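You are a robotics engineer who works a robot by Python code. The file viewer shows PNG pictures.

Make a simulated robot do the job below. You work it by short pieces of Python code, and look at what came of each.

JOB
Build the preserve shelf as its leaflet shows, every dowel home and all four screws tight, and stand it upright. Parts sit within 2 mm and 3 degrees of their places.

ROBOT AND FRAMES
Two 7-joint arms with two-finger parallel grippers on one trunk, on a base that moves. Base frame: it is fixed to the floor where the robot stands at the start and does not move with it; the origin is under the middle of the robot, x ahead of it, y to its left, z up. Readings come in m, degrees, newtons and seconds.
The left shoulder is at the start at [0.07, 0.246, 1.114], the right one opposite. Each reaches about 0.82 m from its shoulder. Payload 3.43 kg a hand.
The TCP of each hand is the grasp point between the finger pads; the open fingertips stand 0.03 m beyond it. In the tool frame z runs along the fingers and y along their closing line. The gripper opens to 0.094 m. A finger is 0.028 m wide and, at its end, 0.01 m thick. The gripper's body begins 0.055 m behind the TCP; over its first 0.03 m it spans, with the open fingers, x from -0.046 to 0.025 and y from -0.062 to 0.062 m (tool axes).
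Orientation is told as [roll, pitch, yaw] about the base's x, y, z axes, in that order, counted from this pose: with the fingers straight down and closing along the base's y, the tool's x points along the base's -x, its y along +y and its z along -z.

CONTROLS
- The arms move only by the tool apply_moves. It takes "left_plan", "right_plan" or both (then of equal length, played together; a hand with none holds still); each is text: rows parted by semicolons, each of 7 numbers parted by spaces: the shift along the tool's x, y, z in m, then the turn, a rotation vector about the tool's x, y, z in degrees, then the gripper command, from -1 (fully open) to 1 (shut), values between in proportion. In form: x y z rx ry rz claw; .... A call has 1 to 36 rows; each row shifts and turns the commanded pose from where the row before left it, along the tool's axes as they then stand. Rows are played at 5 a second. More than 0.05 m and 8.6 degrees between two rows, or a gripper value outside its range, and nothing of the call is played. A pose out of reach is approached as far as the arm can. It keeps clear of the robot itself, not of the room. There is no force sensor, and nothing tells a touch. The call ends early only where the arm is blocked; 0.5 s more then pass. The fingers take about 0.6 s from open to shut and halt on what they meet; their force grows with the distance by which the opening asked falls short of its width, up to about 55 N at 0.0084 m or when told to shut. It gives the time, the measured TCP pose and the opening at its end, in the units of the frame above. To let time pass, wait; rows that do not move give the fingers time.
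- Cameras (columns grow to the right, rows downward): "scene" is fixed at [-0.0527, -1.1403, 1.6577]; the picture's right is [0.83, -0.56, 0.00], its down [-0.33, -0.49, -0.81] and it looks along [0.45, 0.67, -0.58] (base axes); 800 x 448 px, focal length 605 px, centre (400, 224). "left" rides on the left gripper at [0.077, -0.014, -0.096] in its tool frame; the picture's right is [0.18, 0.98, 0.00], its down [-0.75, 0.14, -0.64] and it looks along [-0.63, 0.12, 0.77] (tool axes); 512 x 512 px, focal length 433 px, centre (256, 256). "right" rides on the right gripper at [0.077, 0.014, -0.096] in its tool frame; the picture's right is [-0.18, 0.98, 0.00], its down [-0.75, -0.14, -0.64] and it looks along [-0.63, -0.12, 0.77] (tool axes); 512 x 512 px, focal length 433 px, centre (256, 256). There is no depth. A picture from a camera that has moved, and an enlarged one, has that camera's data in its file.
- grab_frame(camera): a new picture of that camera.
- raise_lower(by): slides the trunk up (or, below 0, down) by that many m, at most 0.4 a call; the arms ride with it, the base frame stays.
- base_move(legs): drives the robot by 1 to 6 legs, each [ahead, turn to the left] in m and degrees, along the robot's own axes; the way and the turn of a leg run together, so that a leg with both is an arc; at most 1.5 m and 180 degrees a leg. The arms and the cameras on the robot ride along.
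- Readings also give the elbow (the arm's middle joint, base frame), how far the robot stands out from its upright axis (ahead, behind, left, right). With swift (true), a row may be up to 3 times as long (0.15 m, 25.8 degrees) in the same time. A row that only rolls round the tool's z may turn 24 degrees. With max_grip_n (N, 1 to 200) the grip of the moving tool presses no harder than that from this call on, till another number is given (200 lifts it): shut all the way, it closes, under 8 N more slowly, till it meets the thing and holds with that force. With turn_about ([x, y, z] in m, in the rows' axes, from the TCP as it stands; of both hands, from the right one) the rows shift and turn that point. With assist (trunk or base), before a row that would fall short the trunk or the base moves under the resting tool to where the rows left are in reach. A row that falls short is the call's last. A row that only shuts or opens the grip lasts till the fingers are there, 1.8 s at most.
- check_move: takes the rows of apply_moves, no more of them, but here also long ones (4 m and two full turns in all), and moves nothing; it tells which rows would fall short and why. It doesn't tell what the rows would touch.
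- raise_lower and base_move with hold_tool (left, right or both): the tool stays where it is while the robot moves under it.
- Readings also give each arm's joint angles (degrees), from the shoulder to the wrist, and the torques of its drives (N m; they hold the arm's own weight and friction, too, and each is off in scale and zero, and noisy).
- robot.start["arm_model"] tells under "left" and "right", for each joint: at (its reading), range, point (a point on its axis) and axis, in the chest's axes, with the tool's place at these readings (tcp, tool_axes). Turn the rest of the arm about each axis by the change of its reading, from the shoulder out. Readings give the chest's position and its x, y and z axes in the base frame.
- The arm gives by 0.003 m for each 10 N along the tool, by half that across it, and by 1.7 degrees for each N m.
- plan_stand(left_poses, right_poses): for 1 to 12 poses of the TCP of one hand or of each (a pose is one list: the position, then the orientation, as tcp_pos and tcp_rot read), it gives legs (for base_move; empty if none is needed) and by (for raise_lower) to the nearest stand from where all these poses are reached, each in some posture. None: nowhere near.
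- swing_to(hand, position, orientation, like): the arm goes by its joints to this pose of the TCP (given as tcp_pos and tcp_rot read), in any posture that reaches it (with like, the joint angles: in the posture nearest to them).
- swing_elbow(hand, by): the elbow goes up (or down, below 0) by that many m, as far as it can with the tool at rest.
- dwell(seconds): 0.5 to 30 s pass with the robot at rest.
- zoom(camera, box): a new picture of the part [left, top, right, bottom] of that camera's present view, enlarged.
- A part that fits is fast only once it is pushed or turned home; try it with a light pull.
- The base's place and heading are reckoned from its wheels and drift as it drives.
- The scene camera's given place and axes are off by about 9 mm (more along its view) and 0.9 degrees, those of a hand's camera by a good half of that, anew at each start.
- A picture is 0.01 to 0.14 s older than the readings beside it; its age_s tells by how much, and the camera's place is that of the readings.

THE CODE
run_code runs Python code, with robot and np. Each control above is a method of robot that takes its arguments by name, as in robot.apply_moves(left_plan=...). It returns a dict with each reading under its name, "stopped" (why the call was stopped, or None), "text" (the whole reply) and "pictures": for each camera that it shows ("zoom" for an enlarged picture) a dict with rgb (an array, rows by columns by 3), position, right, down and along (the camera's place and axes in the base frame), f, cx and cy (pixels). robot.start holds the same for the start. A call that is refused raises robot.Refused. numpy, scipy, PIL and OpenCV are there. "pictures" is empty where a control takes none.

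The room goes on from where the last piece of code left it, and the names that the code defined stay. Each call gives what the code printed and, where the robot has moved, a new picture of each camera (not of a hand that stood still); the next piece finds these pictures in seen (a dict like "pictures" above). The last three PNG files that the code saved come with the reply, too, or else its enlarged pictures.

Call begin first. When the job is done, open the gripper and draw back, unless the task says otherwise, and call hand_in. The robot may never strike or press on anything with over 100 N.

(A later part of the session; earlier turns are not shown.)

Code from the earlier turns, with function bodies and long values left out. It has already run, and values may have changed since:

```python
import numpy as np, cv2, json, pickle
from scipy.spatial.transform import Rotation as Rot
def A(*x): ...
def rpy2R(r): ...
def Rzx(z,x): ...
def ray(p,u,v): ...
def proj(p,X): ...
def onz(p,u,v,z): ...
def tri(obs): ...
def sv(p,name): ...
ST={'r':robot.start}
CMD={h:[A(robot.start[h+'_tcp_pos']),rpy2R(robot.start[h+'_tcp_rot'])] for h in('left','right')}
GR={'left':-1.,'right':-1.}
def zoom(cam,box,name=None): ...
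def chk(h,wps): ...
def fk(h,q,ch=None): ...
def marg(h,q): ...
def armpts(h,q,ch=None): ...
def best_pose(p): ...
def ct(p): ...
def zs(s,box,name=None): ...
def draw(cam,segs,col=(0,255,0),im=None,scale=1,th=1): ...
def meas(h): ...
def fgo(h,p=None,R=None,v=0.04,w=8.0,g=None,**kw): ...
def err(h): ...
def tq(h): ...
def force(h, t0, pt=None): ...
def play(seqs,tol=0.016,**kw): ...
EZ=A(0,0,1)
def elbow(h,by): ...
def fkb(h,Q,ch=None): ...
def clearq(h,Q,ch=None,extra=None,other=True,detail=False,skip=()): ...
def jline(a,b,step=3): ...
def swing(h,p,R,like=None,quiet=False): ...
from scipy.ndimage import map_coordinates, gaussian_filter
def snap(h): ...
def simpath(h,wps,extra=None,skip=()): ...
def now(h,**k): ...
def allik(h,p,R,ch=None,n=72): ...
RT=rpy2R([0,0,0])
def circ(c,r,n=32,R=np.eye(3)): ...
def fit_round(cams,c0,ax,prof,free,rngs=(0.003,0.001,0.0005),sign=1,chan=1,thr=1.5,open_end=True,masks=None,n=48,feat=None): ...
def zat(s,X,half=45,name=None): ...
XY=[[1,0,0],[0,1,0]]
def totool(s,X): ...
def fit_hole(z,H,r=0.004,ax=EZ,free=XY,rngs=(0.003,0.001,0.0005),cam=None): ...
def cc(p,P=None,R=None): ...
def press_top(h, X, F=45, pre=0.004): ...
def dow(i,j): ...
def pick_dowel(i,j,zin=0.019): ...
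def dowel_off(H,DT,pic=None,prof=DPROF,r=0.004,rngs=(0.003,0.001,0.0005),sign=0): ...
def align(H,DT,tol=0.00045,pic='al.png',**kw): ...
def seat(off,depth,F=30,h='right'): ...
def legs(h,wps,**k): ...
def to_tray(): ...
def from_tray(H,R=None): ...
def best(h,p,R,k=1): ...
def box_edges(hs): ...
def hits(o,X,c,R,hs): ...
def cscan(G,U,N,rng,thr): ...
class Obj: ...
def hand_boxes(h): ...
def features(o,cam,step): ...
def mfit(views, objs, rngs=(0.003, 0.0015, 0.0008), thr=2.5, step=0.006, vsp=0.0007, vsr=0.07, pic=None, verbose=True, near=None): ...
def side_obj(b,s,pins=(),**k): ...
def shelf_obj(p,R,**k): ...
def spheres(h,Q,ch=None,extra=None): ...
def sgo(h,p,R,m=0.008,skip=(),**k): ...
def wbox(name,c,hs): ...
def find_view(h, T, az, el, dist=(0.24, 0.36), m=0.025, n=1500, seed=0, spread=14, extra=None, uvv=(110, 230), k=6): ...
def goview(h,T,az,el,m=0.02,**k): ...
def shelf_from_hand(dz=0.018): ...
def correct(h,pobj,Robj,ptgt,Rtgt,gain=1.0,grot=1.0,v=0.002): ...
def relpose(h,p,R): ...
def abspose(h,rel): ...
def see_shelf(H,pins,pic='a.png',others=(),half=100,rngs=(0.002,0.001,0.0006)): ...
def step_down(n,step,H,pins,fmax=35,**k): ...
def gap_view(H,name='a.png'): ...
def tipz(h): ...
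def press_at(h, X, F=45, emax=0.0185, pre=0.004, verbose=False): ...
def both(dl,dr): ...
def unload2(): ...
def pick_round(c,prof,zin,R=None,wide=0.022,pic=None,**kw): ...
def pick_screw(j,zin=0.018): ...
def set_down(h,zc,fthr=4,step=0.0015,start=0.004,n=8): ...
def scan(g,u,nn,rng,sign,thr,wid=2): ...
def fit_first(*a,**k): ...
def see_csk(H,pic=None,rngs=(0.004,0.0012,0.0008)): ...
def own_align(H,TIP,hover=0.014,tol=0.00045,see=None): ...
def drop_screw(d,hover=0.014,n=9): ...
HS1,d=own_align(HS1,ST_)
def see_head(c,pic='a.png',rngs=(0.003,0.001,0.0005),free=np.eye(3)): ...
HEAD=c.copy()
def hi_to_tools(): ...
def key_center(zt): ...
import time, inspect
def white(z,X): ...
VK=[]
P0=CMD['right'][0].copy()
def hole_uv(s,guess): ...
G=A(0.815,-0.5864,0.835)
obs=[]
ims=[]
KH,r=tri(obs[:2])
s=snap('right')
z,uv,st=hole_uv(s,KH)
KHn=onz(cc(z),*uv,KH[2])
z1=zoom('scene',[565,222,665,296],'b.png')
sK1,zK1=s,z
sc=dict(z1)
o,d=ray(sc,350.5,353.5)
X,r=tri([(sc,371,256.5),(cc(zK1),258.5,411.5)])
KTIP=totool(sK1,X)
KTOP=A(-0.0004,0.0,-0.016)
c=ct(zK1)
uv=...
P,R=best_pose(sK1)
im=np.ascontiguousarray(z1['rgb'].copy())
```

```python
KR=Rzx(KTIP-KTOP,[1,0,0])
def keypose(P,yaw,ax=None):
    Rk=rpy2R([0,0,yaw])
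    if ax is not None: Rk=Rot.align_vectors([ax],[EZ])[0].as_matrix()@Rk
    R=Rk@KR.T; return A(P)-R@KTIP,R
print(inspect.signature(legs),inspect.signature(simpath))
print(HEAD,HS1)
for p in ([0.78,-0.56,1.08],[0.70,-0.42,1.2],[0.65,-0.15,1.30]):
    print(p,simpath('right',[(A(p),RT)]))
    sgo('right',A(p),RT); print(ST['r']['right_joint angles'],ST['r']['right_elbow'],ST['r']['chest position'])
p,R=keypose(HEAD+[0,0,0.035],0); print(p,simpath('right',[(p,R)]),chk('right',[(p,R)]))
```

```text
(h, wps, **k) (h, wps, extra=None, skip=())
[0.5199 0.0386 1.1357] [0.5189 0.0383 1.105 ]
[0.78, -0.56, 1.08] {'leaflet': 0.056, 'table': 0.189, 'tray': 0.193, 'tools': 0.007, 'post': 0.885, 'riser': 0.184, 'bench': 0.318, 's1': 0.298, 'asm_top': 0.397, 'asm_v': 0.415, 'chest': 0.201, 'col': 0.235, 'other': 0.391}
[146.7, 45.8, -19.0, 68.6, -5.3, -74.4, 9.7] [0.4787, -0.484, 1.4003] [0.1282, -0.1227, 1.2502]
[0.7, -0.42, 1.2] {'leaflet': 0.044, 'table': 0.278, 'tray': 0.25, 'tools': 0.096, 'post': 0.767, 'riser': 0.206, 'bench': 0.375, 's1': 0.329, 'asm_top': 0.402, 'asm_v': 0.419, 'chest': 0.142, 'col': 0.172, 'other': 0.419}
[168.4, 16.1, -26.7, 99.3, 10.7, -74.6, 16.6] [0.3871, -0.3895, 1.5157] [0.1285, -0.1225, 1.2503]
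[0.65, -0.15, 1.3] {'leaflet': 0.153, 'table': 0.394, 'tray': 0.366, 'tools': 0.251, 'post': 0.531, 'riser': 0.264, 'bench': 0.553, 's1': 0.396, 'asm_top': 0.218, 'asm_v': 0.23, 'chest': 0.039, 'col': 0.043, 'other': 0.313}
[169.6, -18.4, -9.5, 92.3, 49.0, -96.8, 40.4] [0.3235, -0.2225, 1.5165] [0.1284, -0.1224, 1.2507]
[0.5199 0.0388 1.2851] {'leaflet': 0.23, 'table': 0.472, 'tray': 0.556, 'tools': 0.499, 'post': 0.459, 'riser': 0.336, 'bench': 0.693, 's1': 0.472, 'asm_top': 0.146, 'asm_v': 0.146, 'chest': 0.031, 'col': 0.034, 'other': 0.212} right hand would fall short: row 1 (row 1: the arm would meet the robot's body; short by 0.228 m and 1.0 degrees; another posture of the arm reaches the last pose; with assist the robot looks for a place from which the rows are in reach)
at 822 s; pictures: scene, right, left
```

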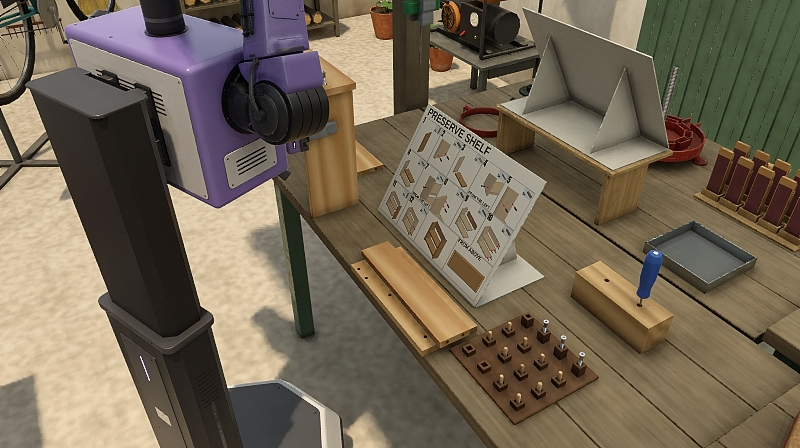

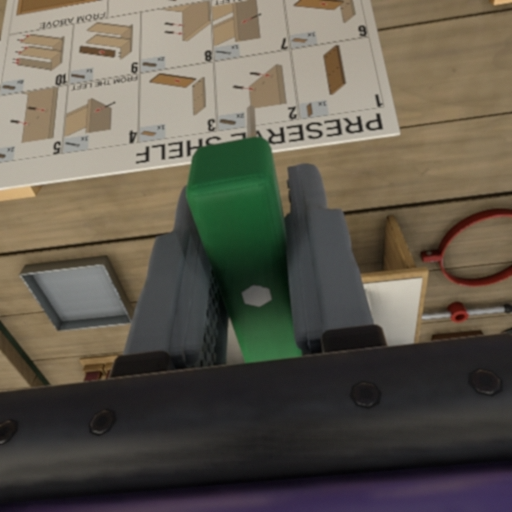

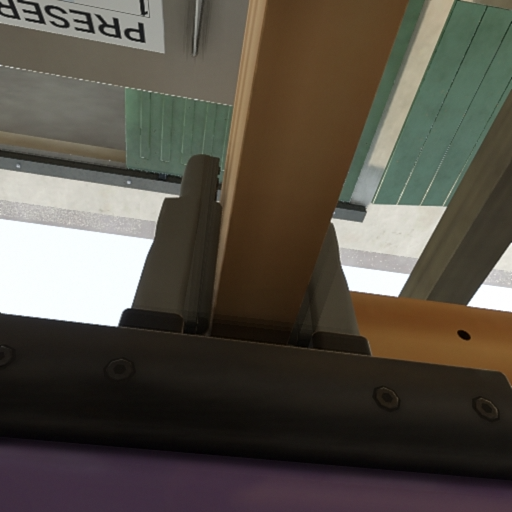

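```python
for zt in (0.03,0.0,-0.03):
    p,R=keypose(HEAD+[0,0,zt],0); Q=allik('right',p,R,n=48); m=marg('right',Q)[:,:6].min(1); c=clearq('right',Q)
    print(zt)
    for q,a,b in zip(Q,m,c):
        if a>0 and q[5]<0: print(q.round(),a.round(),b.round(3),armpts('right',q)[3].round(2))
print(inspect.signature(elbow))
```

```text
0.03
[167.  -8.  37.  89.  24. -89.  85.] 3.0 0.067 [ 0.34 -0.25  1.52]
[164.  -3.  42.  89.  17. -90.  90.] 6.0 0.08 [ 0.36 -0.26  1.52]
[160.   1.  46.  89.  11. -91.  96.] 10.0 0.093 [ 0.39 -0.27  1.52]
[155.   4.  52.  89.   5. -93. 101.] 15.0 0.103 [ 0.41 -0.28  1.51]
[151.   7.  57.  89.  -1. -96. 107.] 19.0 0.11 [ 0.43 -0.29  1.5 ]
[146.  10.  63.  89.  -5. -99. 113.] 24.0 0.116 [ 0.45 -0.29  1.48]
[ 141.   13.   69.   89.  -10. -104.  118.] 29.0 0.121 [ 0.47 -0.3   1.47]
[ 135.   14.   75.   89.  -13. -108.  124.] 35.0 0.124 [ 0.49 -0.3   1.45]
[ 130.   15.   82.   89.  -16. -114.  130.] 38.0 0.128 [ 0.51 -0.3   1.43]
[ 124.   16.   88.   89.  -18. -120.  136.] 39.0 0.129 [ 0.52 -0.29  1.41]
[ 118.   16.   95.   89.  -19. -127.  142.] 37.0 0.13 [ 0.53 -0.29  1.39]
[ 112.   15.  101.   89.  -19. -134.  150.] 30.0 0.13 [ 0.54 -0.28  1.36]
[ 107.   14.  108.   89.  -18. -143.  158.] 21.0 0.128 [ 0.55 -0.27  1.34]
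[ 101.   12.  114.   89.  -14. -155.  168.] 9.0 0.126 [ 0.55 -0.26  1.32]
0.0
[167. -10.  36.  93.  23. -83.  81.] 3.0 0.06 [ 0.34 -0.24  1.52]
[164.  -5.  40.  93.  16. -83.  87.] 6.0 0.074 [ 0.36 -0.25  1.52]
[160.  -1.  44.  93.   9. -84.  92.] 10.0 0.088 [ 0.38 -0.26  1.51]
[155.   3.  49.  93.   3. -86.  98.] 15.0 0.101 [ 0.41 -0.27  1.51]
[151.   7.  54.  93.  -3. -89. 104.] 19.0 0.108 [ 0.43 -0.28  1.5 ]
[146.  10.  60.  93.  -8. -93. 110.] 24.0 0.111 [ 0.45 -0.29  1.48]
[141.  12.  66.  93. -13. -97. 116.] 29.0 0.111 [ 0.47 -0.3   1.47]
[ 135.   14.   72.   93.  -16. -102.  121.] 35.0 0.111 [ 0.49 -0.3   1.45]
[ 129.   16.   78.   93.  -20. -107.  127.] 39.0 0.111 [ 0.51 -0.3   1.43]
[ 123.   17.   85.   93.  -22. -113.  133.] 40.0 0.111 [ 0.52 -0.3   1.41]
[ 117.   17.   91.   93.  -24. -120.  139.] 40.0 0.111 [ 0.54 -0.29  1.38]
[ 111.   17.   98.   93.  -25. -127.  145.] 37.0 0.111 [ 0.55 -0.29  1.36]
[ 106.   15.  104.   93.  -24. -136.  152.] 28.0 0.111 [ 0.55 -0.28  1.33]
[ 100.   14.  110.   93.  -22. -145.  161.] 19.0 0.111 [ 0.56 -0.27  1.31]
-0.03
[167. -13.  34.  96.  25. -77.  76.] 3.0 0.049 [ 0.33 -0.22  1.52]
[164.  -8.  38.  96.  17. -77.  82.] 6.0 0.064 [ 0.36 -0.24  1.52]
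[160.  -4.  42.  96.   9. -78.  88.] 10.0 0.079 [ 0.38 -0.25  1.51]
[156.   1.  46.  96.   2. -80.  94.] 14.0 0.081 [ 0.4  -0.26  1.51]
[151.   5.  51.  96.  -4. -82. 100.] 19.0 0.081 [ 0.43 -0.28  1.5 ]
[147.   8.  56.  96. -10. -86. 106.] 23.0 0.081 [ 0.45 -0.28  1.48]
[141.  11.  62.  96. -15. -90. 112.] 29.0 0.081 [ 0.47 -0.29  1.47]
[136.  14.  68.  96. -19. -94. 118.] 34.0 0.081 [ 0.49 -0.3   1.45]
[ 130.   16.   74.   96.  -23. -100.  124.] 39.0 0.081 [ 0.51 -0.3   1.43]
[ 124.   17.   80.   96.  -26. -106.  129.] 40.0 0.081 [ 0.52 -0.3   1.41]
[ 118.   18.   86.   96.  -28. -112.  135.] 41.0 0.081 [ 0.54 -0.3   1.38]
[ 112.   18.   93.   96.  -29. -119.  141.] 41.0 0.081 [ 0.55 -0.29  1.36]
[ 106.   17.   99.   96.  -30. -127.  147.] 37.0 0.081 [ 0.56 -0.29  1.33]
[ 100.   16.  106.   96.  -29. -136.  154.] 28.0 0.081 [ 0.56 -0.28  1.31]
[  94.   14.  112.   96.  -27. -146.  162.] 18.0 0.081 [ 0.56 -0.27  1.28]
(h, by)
at 822 s; pictures: none, as the robot has not moved
```

```python
elbow('right',-0.04); print(ST['r']['right_joint angles'],ST['r']['right_elbow'])
p,R=keypose(HEAD+[0,0,0.03],0); print(p,simpath('right',[(p,R)]),chk('right',[(p,R)]))
```

```text
right q [169.6, -18.3, -9.5, 92.3, 49.0, -96.7, 40.3] elbow [0.3247, -0.2162, 1.5182] (array([ 0.3628, -0.1534,  0.1139]), array([-0.1934,  0.0811, -0.4557]))
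[169.6, -18.3, -9.5, 92.3, 49.0, -96.7, 40.3] [0.3247, -0.2162, 1.5182]
[0.5199 0.0388 1.2801] {'leaflet': 0.228, 'table': 0.467, 'tray': 0.557, 'tools': 0.499, 'post': 0.459, 'riser': 0.336, 'bench': 0.693, 's1': 0.471, 'asm_top': 0.141, 'asm_v': 0.141, 'chest': 0.031, 'col': 0.033, 'other': 0.208} right hand would fall short: row 1 (row 1: the arm would meet the robot's body; short by 0.229 m and 1.0 degrees; another posture of the arm reaches the last pose; with assist the robot looks for a place from which the rows are in reach)
at 822 s; pictures: scene
```

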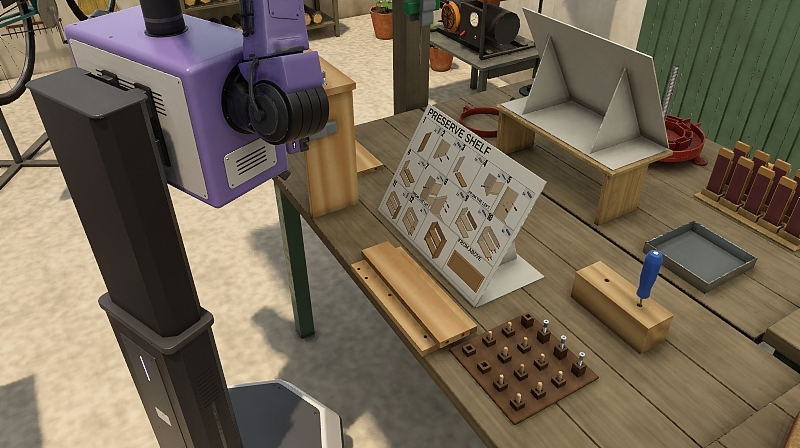

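```python
KX=np.array([[0,0,0.06,0.01],[0,0,0.11,0.008]])
pm=A(0.60,-0.05,1.31); Q=allik('right',pm,RT,n=72); Q=Q[(Q[:,5]<0)&(np.abs(Q[:,0]-150)<4)&(Q[:,2]>0)]; print(Q.round()); q1=Q[0]
q0=A(ST['r']['right_joint angles']); L=jline(q0,q1); P,T,_=fkb('right',L); print(P.min(0),P.max(0),np.degrees(np.arccos(-T[:,2,2])).max(),clearq('right',L,extra=KX,detail=True))
swing('right',pm,RT,q1)
p,R=keypose(HEAD+[0,0,0.02],0); print(p,simpath('right',[(p,R)],extra=KX),chk('right',[(p,R)]))
```

```text
[[ 153.   19.   49.   88.    1. -105.   98.]
 [ 150.   21.   53.   88.   -2. -108.  102.]
 [ 147.   23.   58.   88.   -4. -111.  106.]]
code148:3: RuntimeWarning: invalid value encountered in arccos
  q0=A(ST['r']['right_joint angles']); L=jline(q0,q1); P,T,_=fkb('right',L); print(P.min(0),P.max(0),np.degrees(np.arccos(-T[:,2,2])).max(),clearq('right',L,extra=KX,detail=True))
[ 0.5979 -0.1502  1.2569] [ 0.65   -0.0499  1.31  ] nan {'leaflet': 0.172, 'table': 0.363, 'tray': 0.506, 'tools': 0.457, 'post': 0.483, 'riser': 0.338, 'bench': 0.66, 's1': 0.352, 'asm_top': 0.092, 'asm_v': 0.108, 'chest': 0.045, 'col': 0.043, 'other': 0.175}
Traceback (most recent call last):
  File "code148", line 4, in <module>
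    swing('right',pm,RT,q1)
    ~~~~~^^^^^^^^^^^^^^^^^^
Refused: it found no way there; nothing moved
at 822 s; pictures: scene
```

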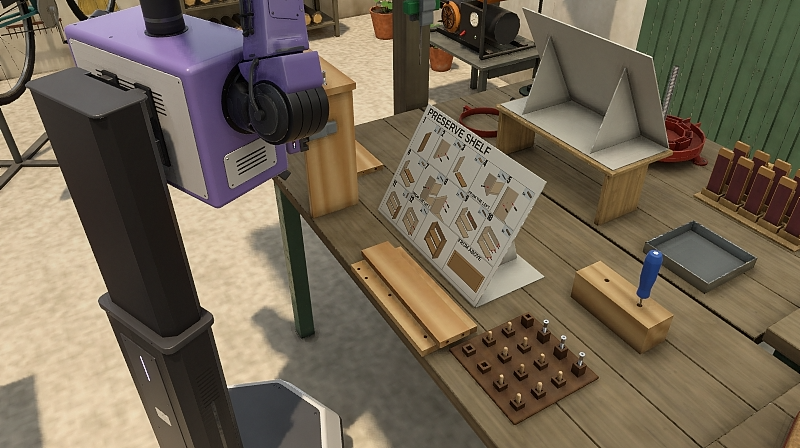

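```python
sgo('right',A(0.72,-0.40,1.24),RT); print(ST['r']['right_joint angles'],ST['r']['right_elbow'])
elbow('right',-0.06)
```

```text
[161.4, 5.4, -31.9, 91.2, 29.5, -83.4, 11.1] [0.4002, -0.3262, 1.5122]
right q [138.8, -16.2, -61.4, 91.3, 73.0, -97.8, -8.4] elbow [0.4489, -0.2051, 1.459] (array([-0.4468, -1.8228, -0.9721]), array([-0.1786,  0.0751, -0.5112]))
at 826 s; pictures: scene, right
```

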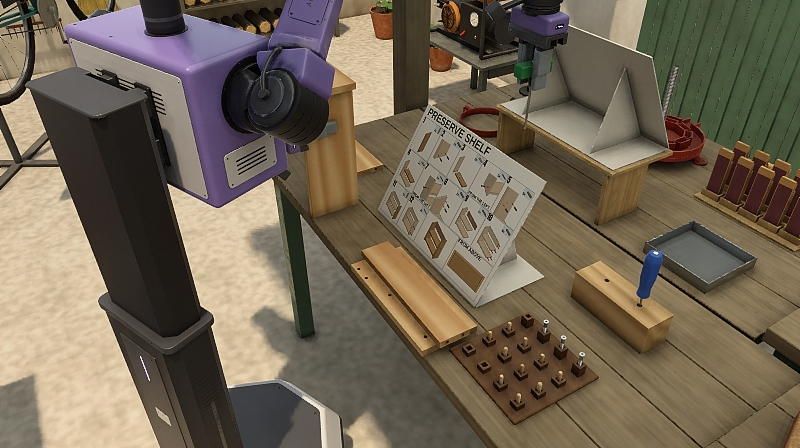

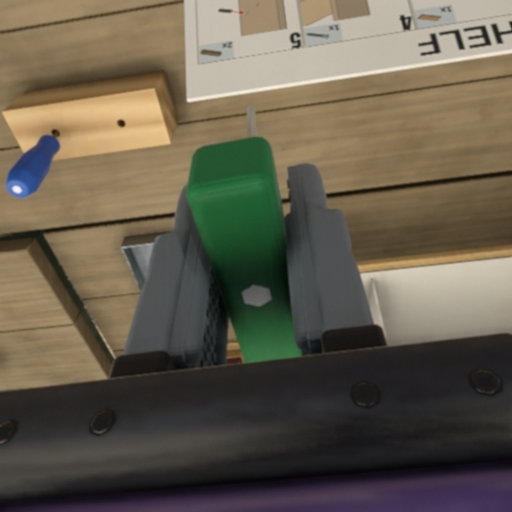

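```python
pm=A(0.72,-0.40,1.24); Q=allik('right',pm,RT,n=36); Q=Q[(Q[:,5]<0)]; 
for q in Q: print(q.round(),armpts('right',q)[3].round(2),clearq('right',q).round(3))
```

```text
[ -36.  106. -125.   91.  -25. -137.   87.] [ 0.44 -0.56  1.32] [0.181]
[ -65.  103.  -90.   91.  -21. -151.   99.] [ 0.46 -0.56  1.29] [0.181]
[  99.  -20. -109.   91.  139. -145.    4.] [ 0.52 -0.17  1.3 ] [0.081]
[ 106.  -22. -100.   91.  123. -133.   -4.] [ 0.5  -0.16  1.34] [0.076]
[ 115.  -22.  -90.   91.  109. -122.   -8.] [ 0.49 -0.16  1.37] [0.073]
[ 123.  -22.  -81.   91.   97. -113.  -10.] [ 0.48 -0.17  1.4 ] [0.072]
[ 131.  -20.  -71.   91.   86. -106.  -10.] [ 0.46 -0.19  1.43] [0.074]
[138. -17. -62.  91.  75. -99.  -9.] [ 0.45 -0.2   1.45] [0.078]
[145. -13. -54.  91.  64. -93.  -6.] [ 0.44 -0.23  1.48] [0.086]
[151.  -8. -47.  91.  53. -89.  -2.] [ 0.42 -0.26  1.49] [0.096]
[156.  -2. -40.  91.  43. -85.   3.] [ 0.41 -0.29  1.51] [0.107]
[160.   4. -33.  91.  32. -84.   9.] [ 0.4  -0.32  1.51] [0.12]
[164.  10. -27.  91.  22. -83.  16.] [ 0.4  -0.35  1.52] [0.133]
[167.  17. -21.  91.  13. -84.  23.] [ 0.39 -0.39  1.51] [0.147]
[170.  24. -16.  91.   4. -86.  31.] [ 0.39 -0.42  1.5 ] [0.161]
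[ 169.   62.   19.   91.  -23. -116.   69.] [ 0.42 -0.54  1.39] [0.181]
[ 161.   69.   33.   91.  -25. -126.   77.] [ 0.43 -0.55  1.36] [0.181]
[ 144.   74.   55.   91.  -25. -137.   87.] [ 0.44 -0.56  1.32] [0.181]
[ 115.   77.   90.   91.  -21. -151.   99.] [ 0.46 -0.56  1.29] [0.181]
at 826 s; pictures: none, as the robot has not moved
```

```python
def posture(h,p,R,ref,w=None):
    Q=allik(h,p,R,n=144); w=np.ones(7) if w is None else A(w); return Q[np.linalg.norm((Q-A(ref))*w,axis=1).argmin()]
W=[]
for p,ref in [((0.72,-0.40,1.22),[156,-2,-40,91,43,-85,3]),((0.74,-0.40,1.19),[160,30,-10,85,0,-85,35]),((0.74,-0.36,1.19),[150,48,25,85,-20,-105,70]),((0.68,-0.2,1.27),[148,40,50,88,-15,-115,95]),((0.60,-0.05,1.30),[147,23,58,88,-4,-111,106])]:
    W.append(posture('right',A(p),RT,ref))
q0=A(ST['r']['right_joint angles'])
for a,b in zip([q0]+W,W):
    L=jline(a,b); P,T,_=fkb('right',L); print(b.round(),P.min(0),np.degrees(np.arccos(np.clip(-T[:,2,2],-1,1))).max().round(),clearq('right',L,extra=KX,detail=True))
```

```text
[155.  -2. -39.  93.  42. -82.   1.] [ 0.7149 -0.409   1.2197] 2.0 {'leaflet': 0.081, 'table': 0.324, 'tray': 0.305, 'tools': 0.199, 'post': 0.71, 'riser': 0.243, 'bench': 0.556, 's1': 0.338, 'asm_top': 0.334, 'asm_v': 0.349, 'chest': 0.079, 'col': 0.12, 'other': 0.347}
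[164.  30. -12.  90.  -4. -80.  32.] [ 0.7159 -0.405   1.1866] 5.0 {'leaflet': 0.047, 'table': 0.291, 'tray': 0.276, 'tools': 0.175, 'post': 0.737, 'riser': 0.22, 'bench': 0.544, 's1': 0.309, 'asm_top': 0.376, 'asm_v': 0.392, 'chest': 0.107, 'col': 0.141, 'other': 0.388}
[ 157.   58.   22.   92.  -28. -103.   66.] [ 0.7327 -0.4     1.1748] 4.0 {'leaflet': 0.038, 'table': 0.279, 'tray': 0.281, 'tools': 0.176, 'post': 0.695, 'riser': 0.219, 'bench': 0.511, 's1': 0.302, 'asm_top': 0.352, 'asm_v': 0.368, 'chest': 0.172, 'col': 0.203, 'other': 0.413}
[ 147.   46.   49.   94.  -16. -114.   93.] [ 0.68   -0.3599  1.19  ] 1.0 {'leaflet': 0.047, 'table': 0.294, 'tray': 0.302, 'tools': 0.207, 'post': 0.568, 'riser': 0.22, 'bench': 0.511, 's1': 0.322, 'asm_top': 0.225, 'asm_v': 0.242, 'chest': 0.19, 'col': 0.223, 'other': 0.292}
[ 146.   24.   57.   89.   -6. -109.  105.] [ 0.5999 -0.1999  1.27  ] 1.0 {'leaflet': 0.128, 'table': 0.374, 'tray': 0.459, 'tools': 0.393, 'post': 0.483, 'riser': 0.3, 'bench': 0.58, 's1': 0.371, 'asm_top': 0.095, 'asm_v': 0.107, 'chest': 0.146, 'col': 0.18, 'other': 0.191}
at 826 s; pictures: none, as the robot has not moved
```

```python
WKEY=[w.copy() for w in W]
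for q in W:
    p,R=fk('right',q); swing('right',p,R,q)
p,R=keypose(HEAD+[0,0,0.02],0); print(p,simpath('right',[(p,R)],extra=KX),chk('right',[(p,R)]))
```

```text
right q [153.0, -3.8, -41.4, 92.8, 45.6, -83.1, -0.7] elbow [0.4231, -0.2777, 1.4992] (array([0.55  , 0.5038, 0.2418]), array([ 0.318,  0.183, -0.017]))
right q [163.4, 27.7, -14.0, 90.2, -0.8, -79.5, 29.7] elbow [0.4216, -0.426, 1.4843] (array([0.4907, 0.394 , 0.7567]), array([-0.1155,  0.1182,  0.0549]))
right q [157.1, 57.3, 21.9, 91.1, -27.7, -103.2, 65.2] elbow [0.4488, -0.5202, 1.3918] (array([0.7825, 0.5664, 1.1279]), array([0.0959, 0.201 , 0.0682]))
right q [150.9, 43.0, 43.6, 93.9, -14.3, -110.7, 89.9] elbow [0.4655, -0.4566, 1.4368] (array([-0.1654, -0.2054,  1.1918]), array([-0.0533, -0.0073, -0.295 ]))
right q [149.4, 21.8, 53.0, 89.5, -3.6, -105.6, 101.3] elbow [0.4556, -0.3559, 1.4784] (array([ 0.6493, -0.0289,  0.2397]), array([ 0.2205, -0.2244,  0.1125]))
[0.5199 0.0388 1.2701] {'leaflet': 0.225, 'table': 0.374, 'tray': 0.52, 'tools': 0.554, 'post': 0.479, 'riser': 0.402, 'bench': 0.657, 's1': 0.406, 'asm_top': 0.048, 'asm_v': 0.048, 'chest': 0.112, 'col': 0.147, 'other': 0.128} every row is in reach
at 834 s; pictures: scene, right
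```

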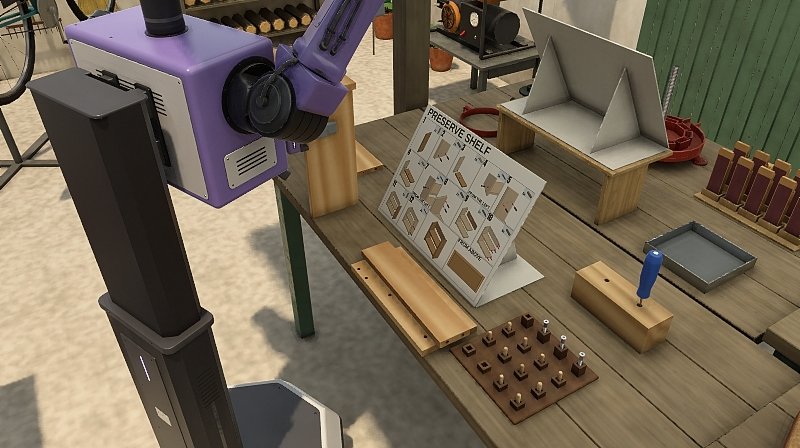

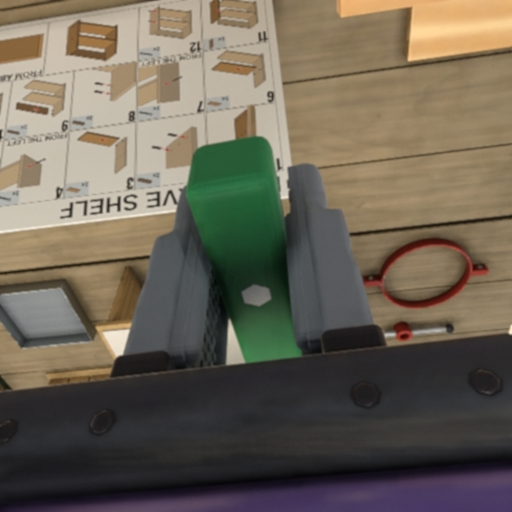

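```python
KY=[0.0]
def kmove(P,yaw=None,ax=None,v=0.004,w=8.0,**kw):
    # key tip to P while turning to yaw, in small rows
    p0,R0_=CMD['right']; P0=p0+R0_@KTIP; y0=KY[0]; yaw=y0 if yaw is None else yaw; P=P0 if P is None else A(P)
    n=max(1,int(np.ceil(max(np.linalg.norm(P-P0)/v,abs(yaw-y0)/w)-1e-9)))
    seq=[(*keypose(P0+(P-P0)*i/n,y0+(yaw-y0)*i/n,ax),GR['right']) for i in range(1,n+1)]
    KY[0]=yaw
    try: return play({'right':seq},**kw)
    except RuntimeError:
        print('kmove interrupted'); raise
def ktip(): p,R=meas('right'); return p+R@KTIP
def kcmd(): p,R=CMD['right']; return p+R@KTIP
fgo('right',*keypose(HEAD+[0,0,0.035],0),v=0.02); kmove(HEAD+[0,0,0.02])
ob=[];ims=[]
for yaw in (0,130,260):
    kmove(None,yaw); c,n,m,z=see_head(HEAD,None); print(yaw,c,n,m,ST['r']['right_joint angles'],(ktip()-kcmd())*1000,now('right')['other']); ob.append((cc(z),*proj(cc(z),c))); ims.append(draw(cc(z),[circ(c,0.005)]))
print(tri(ob)); sv(np.concatenate(ims,1),'a.png')
```

```text
0 [0.5182 0.0385 1.1358] 48 0.01 [149.3, 8.2, 58.1, 90.3, -2.7, -95.0, 107.6] [-1.4753  0.306   0.8973] 0.198
130 [0.5192 0.0379 1.1355] 48 0.01 [120.1, 16.2, 90.3, 88.9, -17.8, -121.6, 7.7] [-0.1526  0.7235  0.5401] 0.195
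260 [0.5189 0.0387 1.1348] 48 0.01 [108.4, 13.3, 104.2, 88.2, -16.7, -141.7, -104.1] [-0.6773  0.7503  1.906 ] 0.196
(array([0.5189, 0.0384, 1.134 ]), [0.3, 0.8, 0.9])
at 845 s; pictures: scene, right, left, a.png
```

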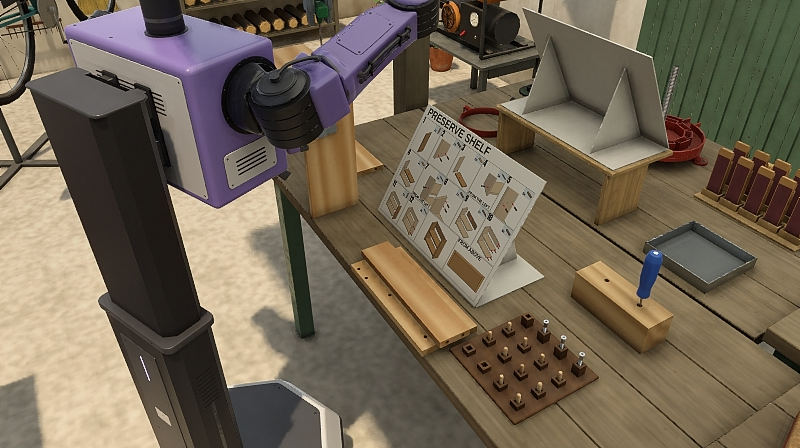

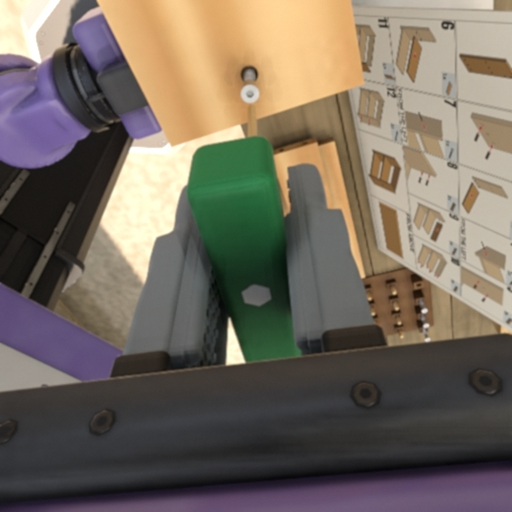

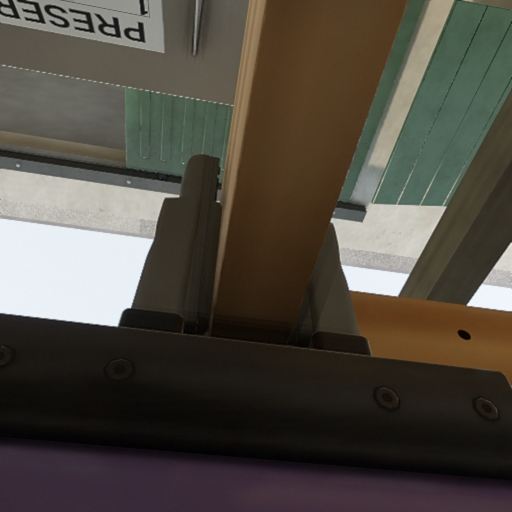

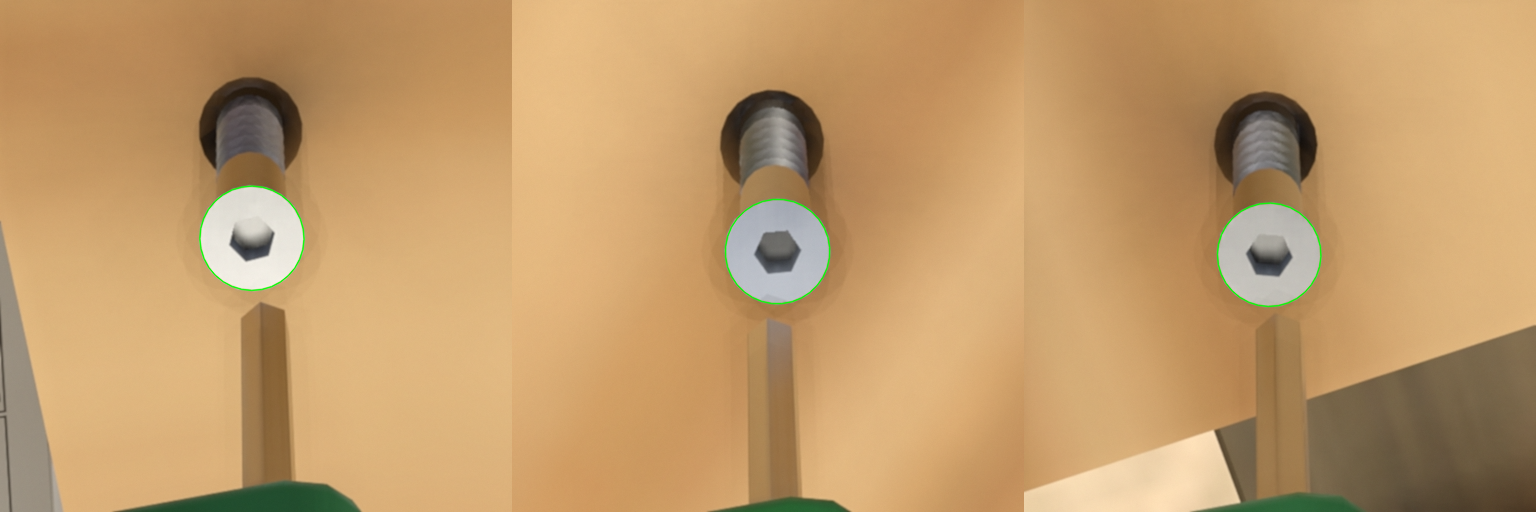

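```python
HEAD=A(0.5189,0.0384,1.134)
def socket_angle(z,c,ap=0.00205):
    cam=cc(z); g=gaussian_filter(z['rgb'].astype(float).mean(2),0.7); best=[]
    th=np.arange(0,60,0.5); t=np.linspace(-0.001,0.001,9)
    def samp(P): u=proj(cam,P); return map_coordinates(g,[u[...,1]-.5,u[...,0]-.5],order=1)
    for a in th:
        an=np.radians(a+30+60*np.arange(6)); n=np.c_[np.cos(an),np.sin(an),0*an]; d=np.c_[-n[:,1],n[:,0],0*an]
        P=c+n[:,None]*ap+d[:,None]*t[None,:,None]
        best.append(np.sqrt(np.abs(samp(P+n[:,None]*0.00012)-samp(P-n[:,None]*0.00012))).mean())
    best=A(best); w=np.maximum(best-best.max()*0.85,0); a=np.degrees(np.angle((w*np.exp(1j*np.radians(th*6))).sum()))/6%60
    return a,best.max()/best.min()     # world angle of a vertex
def hexpts(c,a,ap=0.00205):
    an=np.radians(a+60*np.arange(7)); return c+np.c_[np.cos(an),np.sin(an),0*an]*ap/np.cos(np.pi/6)
def look_head(H,pic='a.png',rngs=(0.003,0.001,0.0005)):
    c,n,m,z=see_head(H,None,rngs,XY); a,q=socket_angle(z,c); t=totool(z,c)
    if pic: sv(draw(cc(z),[circ(c,0.005),hexpts(c,a)]),pic)
    return c,a,q,CMD['right'][1]@(t-KTIP),(n,m),z
kmove(None,300); c,a,q,d,nm,z=look_head(HEAD); print(c,a,q,d*1000,nm,ST['r']['right_joint angles'])
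```

```text
[0.5189 0.0387 1.134 ] 34.66503446746074 1.3955076937164155 [ -0.9232  -0.1944 -21.8027] (48, 0.01) [105.6, 13.2, 107.0, 89.6, -17.9, -144.5, -140.8]
at 847 s; pictures: scene, right, left, a.png
```

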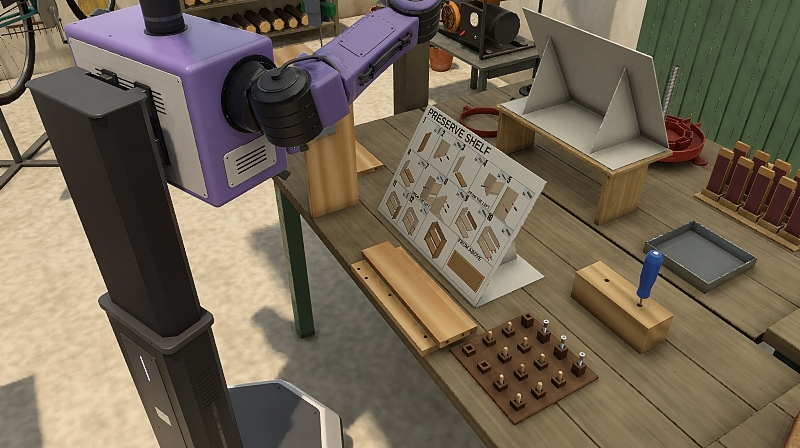

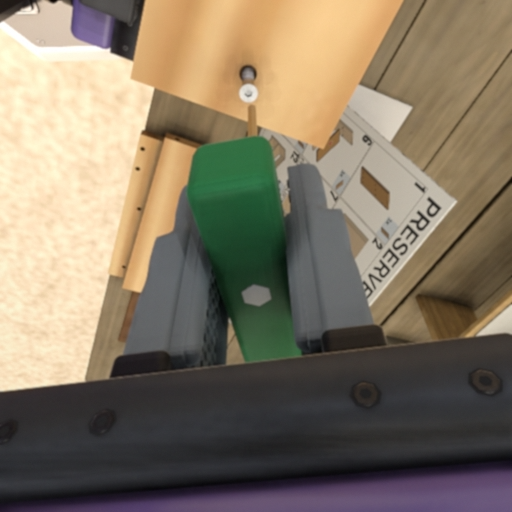

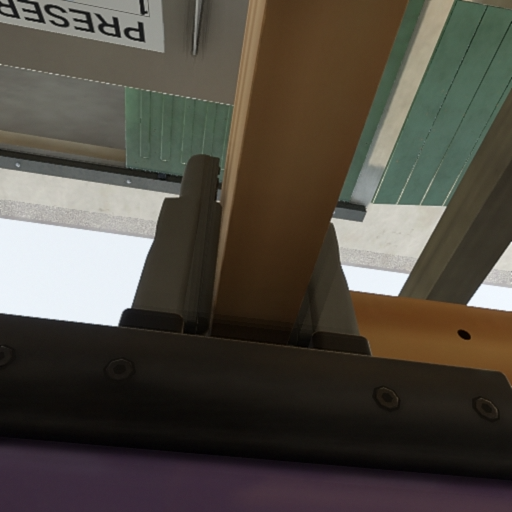

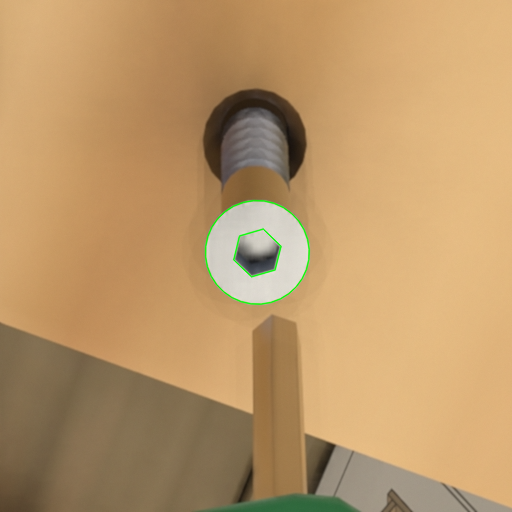

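```python
def key_align(H,yaw,hover=0.008,tol=0.0003,verbose=True):
    kmove(None,yaw); c,a,q,d,nm,z=look_head(H,None); kmove(kcmd()+d+[0,0,hover],v=0.003)
    for k in range(6):
        c,a2,q,d,nm,z=look_head(c,'a.png',(0.0012,0.0005))
        if verbose: print('  d',(d*1000).round(2),nm)
        if np.hypot(*d[:2])<tol: break
        kmove(kcmd()+d*[.6,.6,0])
    return c,d
c,d=key_align(HEAD,274.7)
zc=kcmd()[2]+d[2]; zm=ktip()[2]+d[2]; t0=tq('right'); ims=[]
for dz in (0.002,0.0,-0.002,-0.004):
    P=kcmd(); kmove([P[0],P[1],zc+dz],v=0.0015); print(dz,round((ktip()[2]-zm)*1000,1),force('right',t0)[0])
    s=snap('right'); z=zat(s,c,22); ims.append(z['rgb'])
sv(np.concatenate(ims[1:],1),'b.png')
```

```text
d [-0.33  0.42 -9.1 ] (45, 0.02)
  d [-0.36  0.5  -8.8 ] (48, 0.02)
  d [-0.11 -0.56 -7.84] (43, 0.02)
  d [-0.05 -0.32 -7.8 ] (43, 0.02)
  d [-0.04 -0.22 -7.73] (47, 0.02)
0.002 2.8 [0.4 1.9 1.6]
0.0 1.9 [ 1.  -0.7  0.2]
-0.002 -1.3 [0.1 1.2 0.9]
-0.004 -1.2 [0.4 0.2 4.5]
at 855 s; pictures: scene, right, a.png, b.png
```

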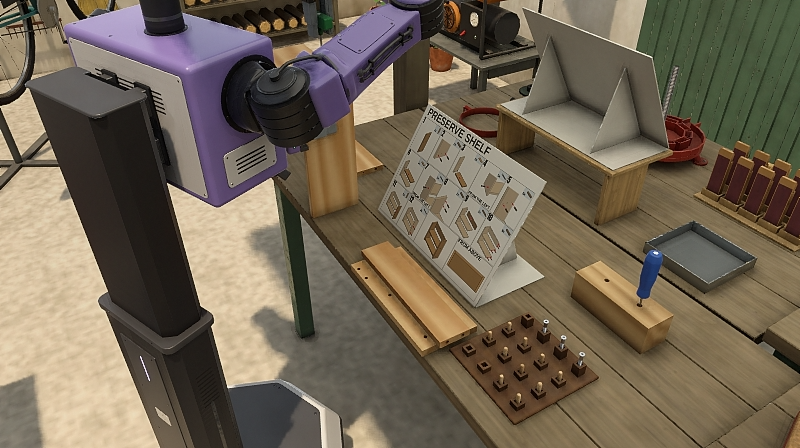

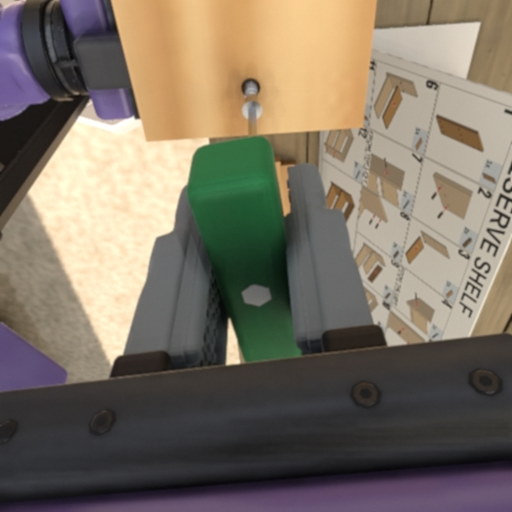

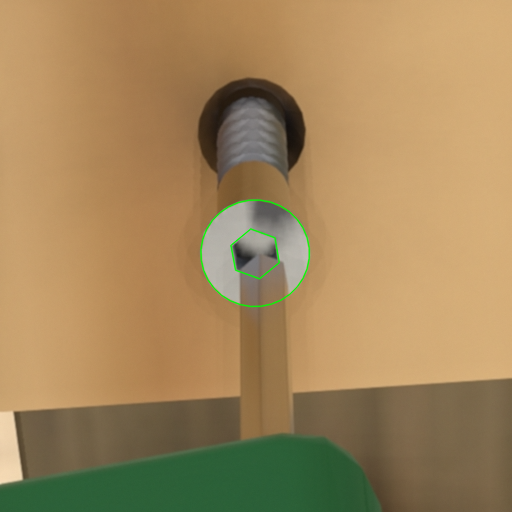

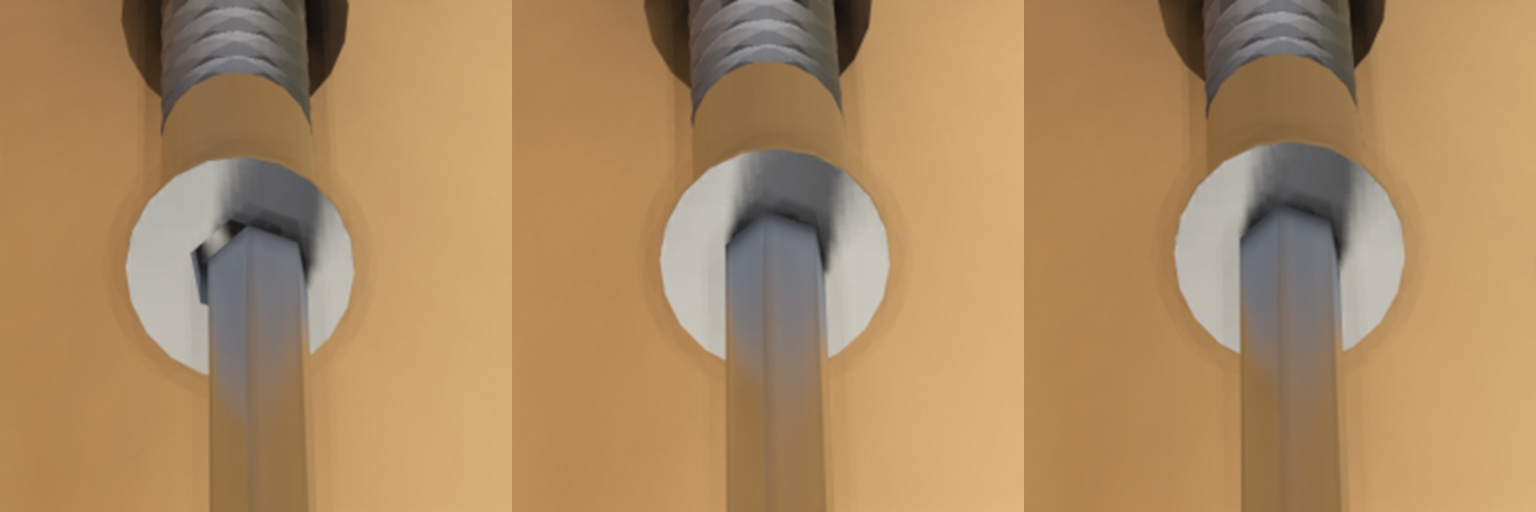

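```python
def head_in_tool(guess_t=None):
    s=snap('right'); c0=ct(s); T=KTIP+[0,0,-0.002] if guess_t is None else guess_t
    u=proj(c0,T); z=zs(s,[u[0]-43,u[1]-43,u[0]+43,u[1]+43]); cam=ct(z)
    c,n,m=fit_round([cam],T,KR[:,2],[(0,0.005)],[KR[:,1],KR[:,2]],(0.0015,0.0006),open_end=False,feat=lambda im:im[...,2]-0.6*im[...,0],thr=1.0)
    return (KR.T@(KTIP-c)),n,m,z
for dz in (-0.006,-0.008):
    P=kcmd(); kmove([P[0],P[1],zc+dz],v=0.0015); r=head_in_tool(); print(dz,round((ktip()[2]-zm)*1000,1),force('right',t0)[0],r[0]*1000,r[1:3])
ims=[r[3]['rgb']]
for k in range(3):
    kmove(None,KY[0]-20,w=5); r=head_in_tool(); print(KY[0],round((ktip()[2]-zm)*1000,1),force('right',t0),tq('right')[6]-t0[6],err('right')[1][2].round(1),r[0]*1000,r[1:3])
    if k: ims.append(r[3]['rgb'])
sv(np.concatenate(ims,1),'b.png')
```

```text
-0.006 -1.4 [0.  1.1 7.9] [-0.0457 -0.7384  1.4769] (48, 0.02)
-0.008 -1.0 [-0.4 -2.9 11.5] [-0.0457 -0.747   1.4904] (47, 0.02)
254.7 -0.6 (array([-1.5, -1.2, 11.5]), array([ 0.19, -0.29,  0.19])) 0.17 0.3 [-0.0457 -0.7661  1.4544] (47, 0.02)
234.7 -1.2 (array([-2.9, -2.4, 10.9]), array([ 0.64, -0.48,  0.22])) 0.2 0.3 [-0.0457 -0.7837  1.4468] (47, 0.02)
214.7 -1.4 (array([-4.2, -0.9, 10.9]), array([ 0.13, -0.79,  0.23])) 0.21000000000000002 0.2 [-0.0457 -0.8124  1.4427] (46, 0.02)
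at 861 s; pictures: scene, right, b.png
```

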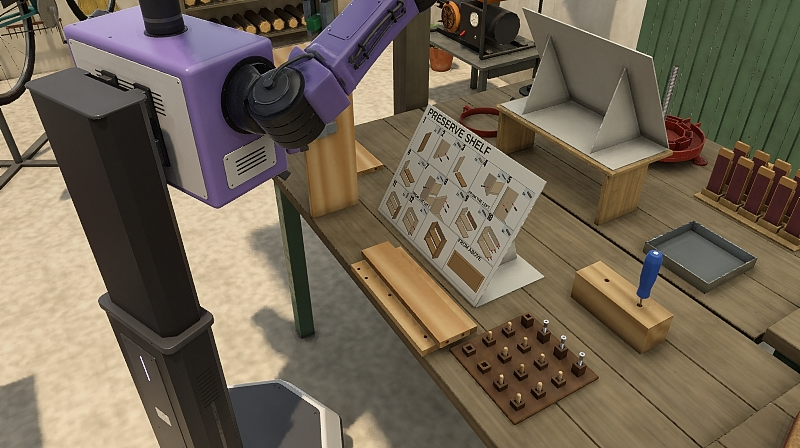

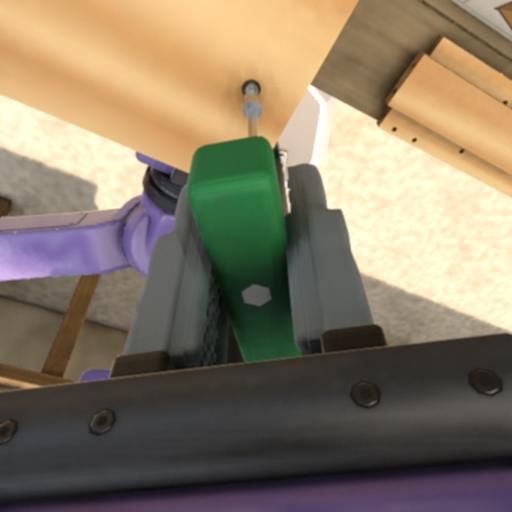

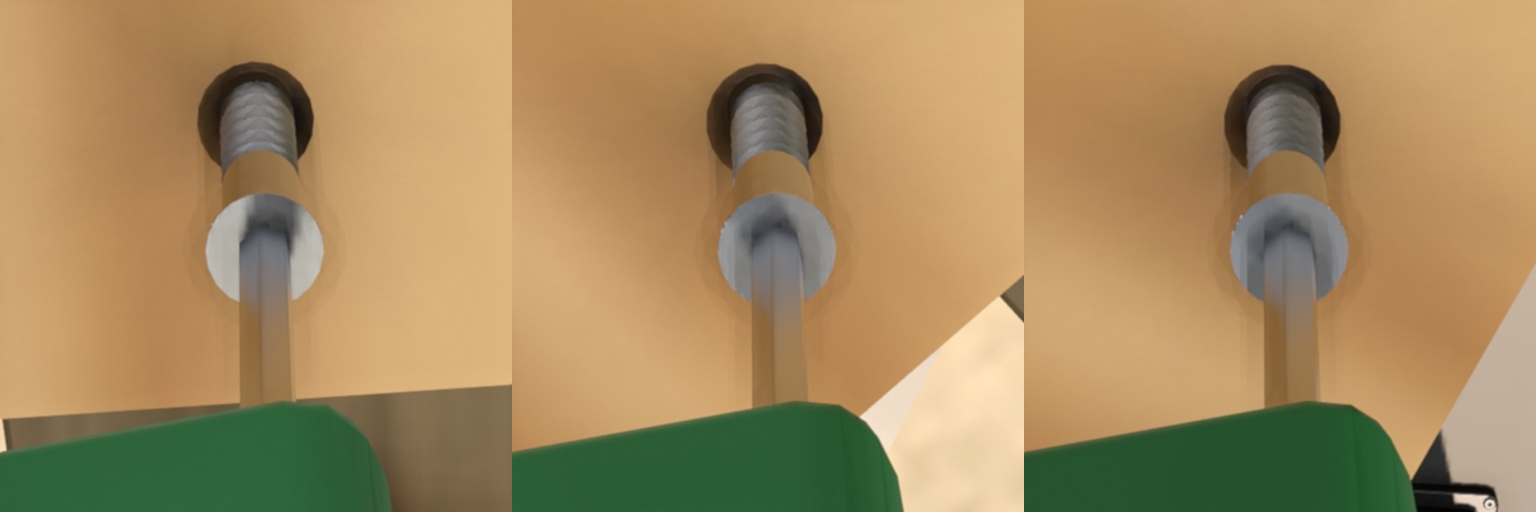

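```python
KTIP=KTIP+[0,0.0007,0]; KR=Rzx(KTIP-KTOP,[1,0,0])
for k in range(5):
    kmove(kcmd()+[0,0,-0.0004],KY[0]-52,w=7); r=head_in_tool(); F,M=force('right',t0)
    print(round(KY[0]),round((ktip()[2]-zm)*1000,1),F,round(tq('right')[6]-t0[6],2),err('right')[1][2].round(1),(r[0]*1000).round(2),r[1:3],ST['r']['right_joint angles'],((ktip()-kcmd())*1000).round(1))
sv(r[3],'b.png')
```

```text
163 -1.3 [-9.3 -5.2  9.2] 0.21 0.5 [-0.05 -0.15  1.45] (46, 0.03) [132.2, 15.2, 73.8, 92.2, -15.9, -104.0, -40.6] [-1.1  1.1  5.5]
111 -1.8 [-14.7  -5.2   9.3] 0.21 0.5 [-0.05 -0.2   1.49] (45, 0.02) [143.6, 11.4, 61.6, 93.3, -9.0, -93.1, -0.6] [-1.2  0.8  5.4]
59 -3.3 [-24.2 -11.5   8.1] 0.27 0.3 [-0.05 -0.23  1.42] (46, 0.02) [154.9, 4.0, 49.2, 93.9, 2.5, -84.9, 38.3] [-0.8  0.7  4.4]
7 -4.2 [-28.5 -11.1   6.6] 0.29 0.4 [-0.05 -0.25  1.43] (45, 0.02) [160.3, -1.4, 43.5, 93.9, 9.7, -82.7, 83.8] [-0.8  0.4  3.9]
-45 -3.9 [-29.1  -9.6   6.7] 0.29 0.3 [-0.05 -0.27  1.41] (46, 0.03) [161.3, -3.8, 41.9, 93.0, 12.5, -83.9, 134.6] [-1.3  0.1  4.5]
at 871 s; pictures: scene, right, left, b.png
```

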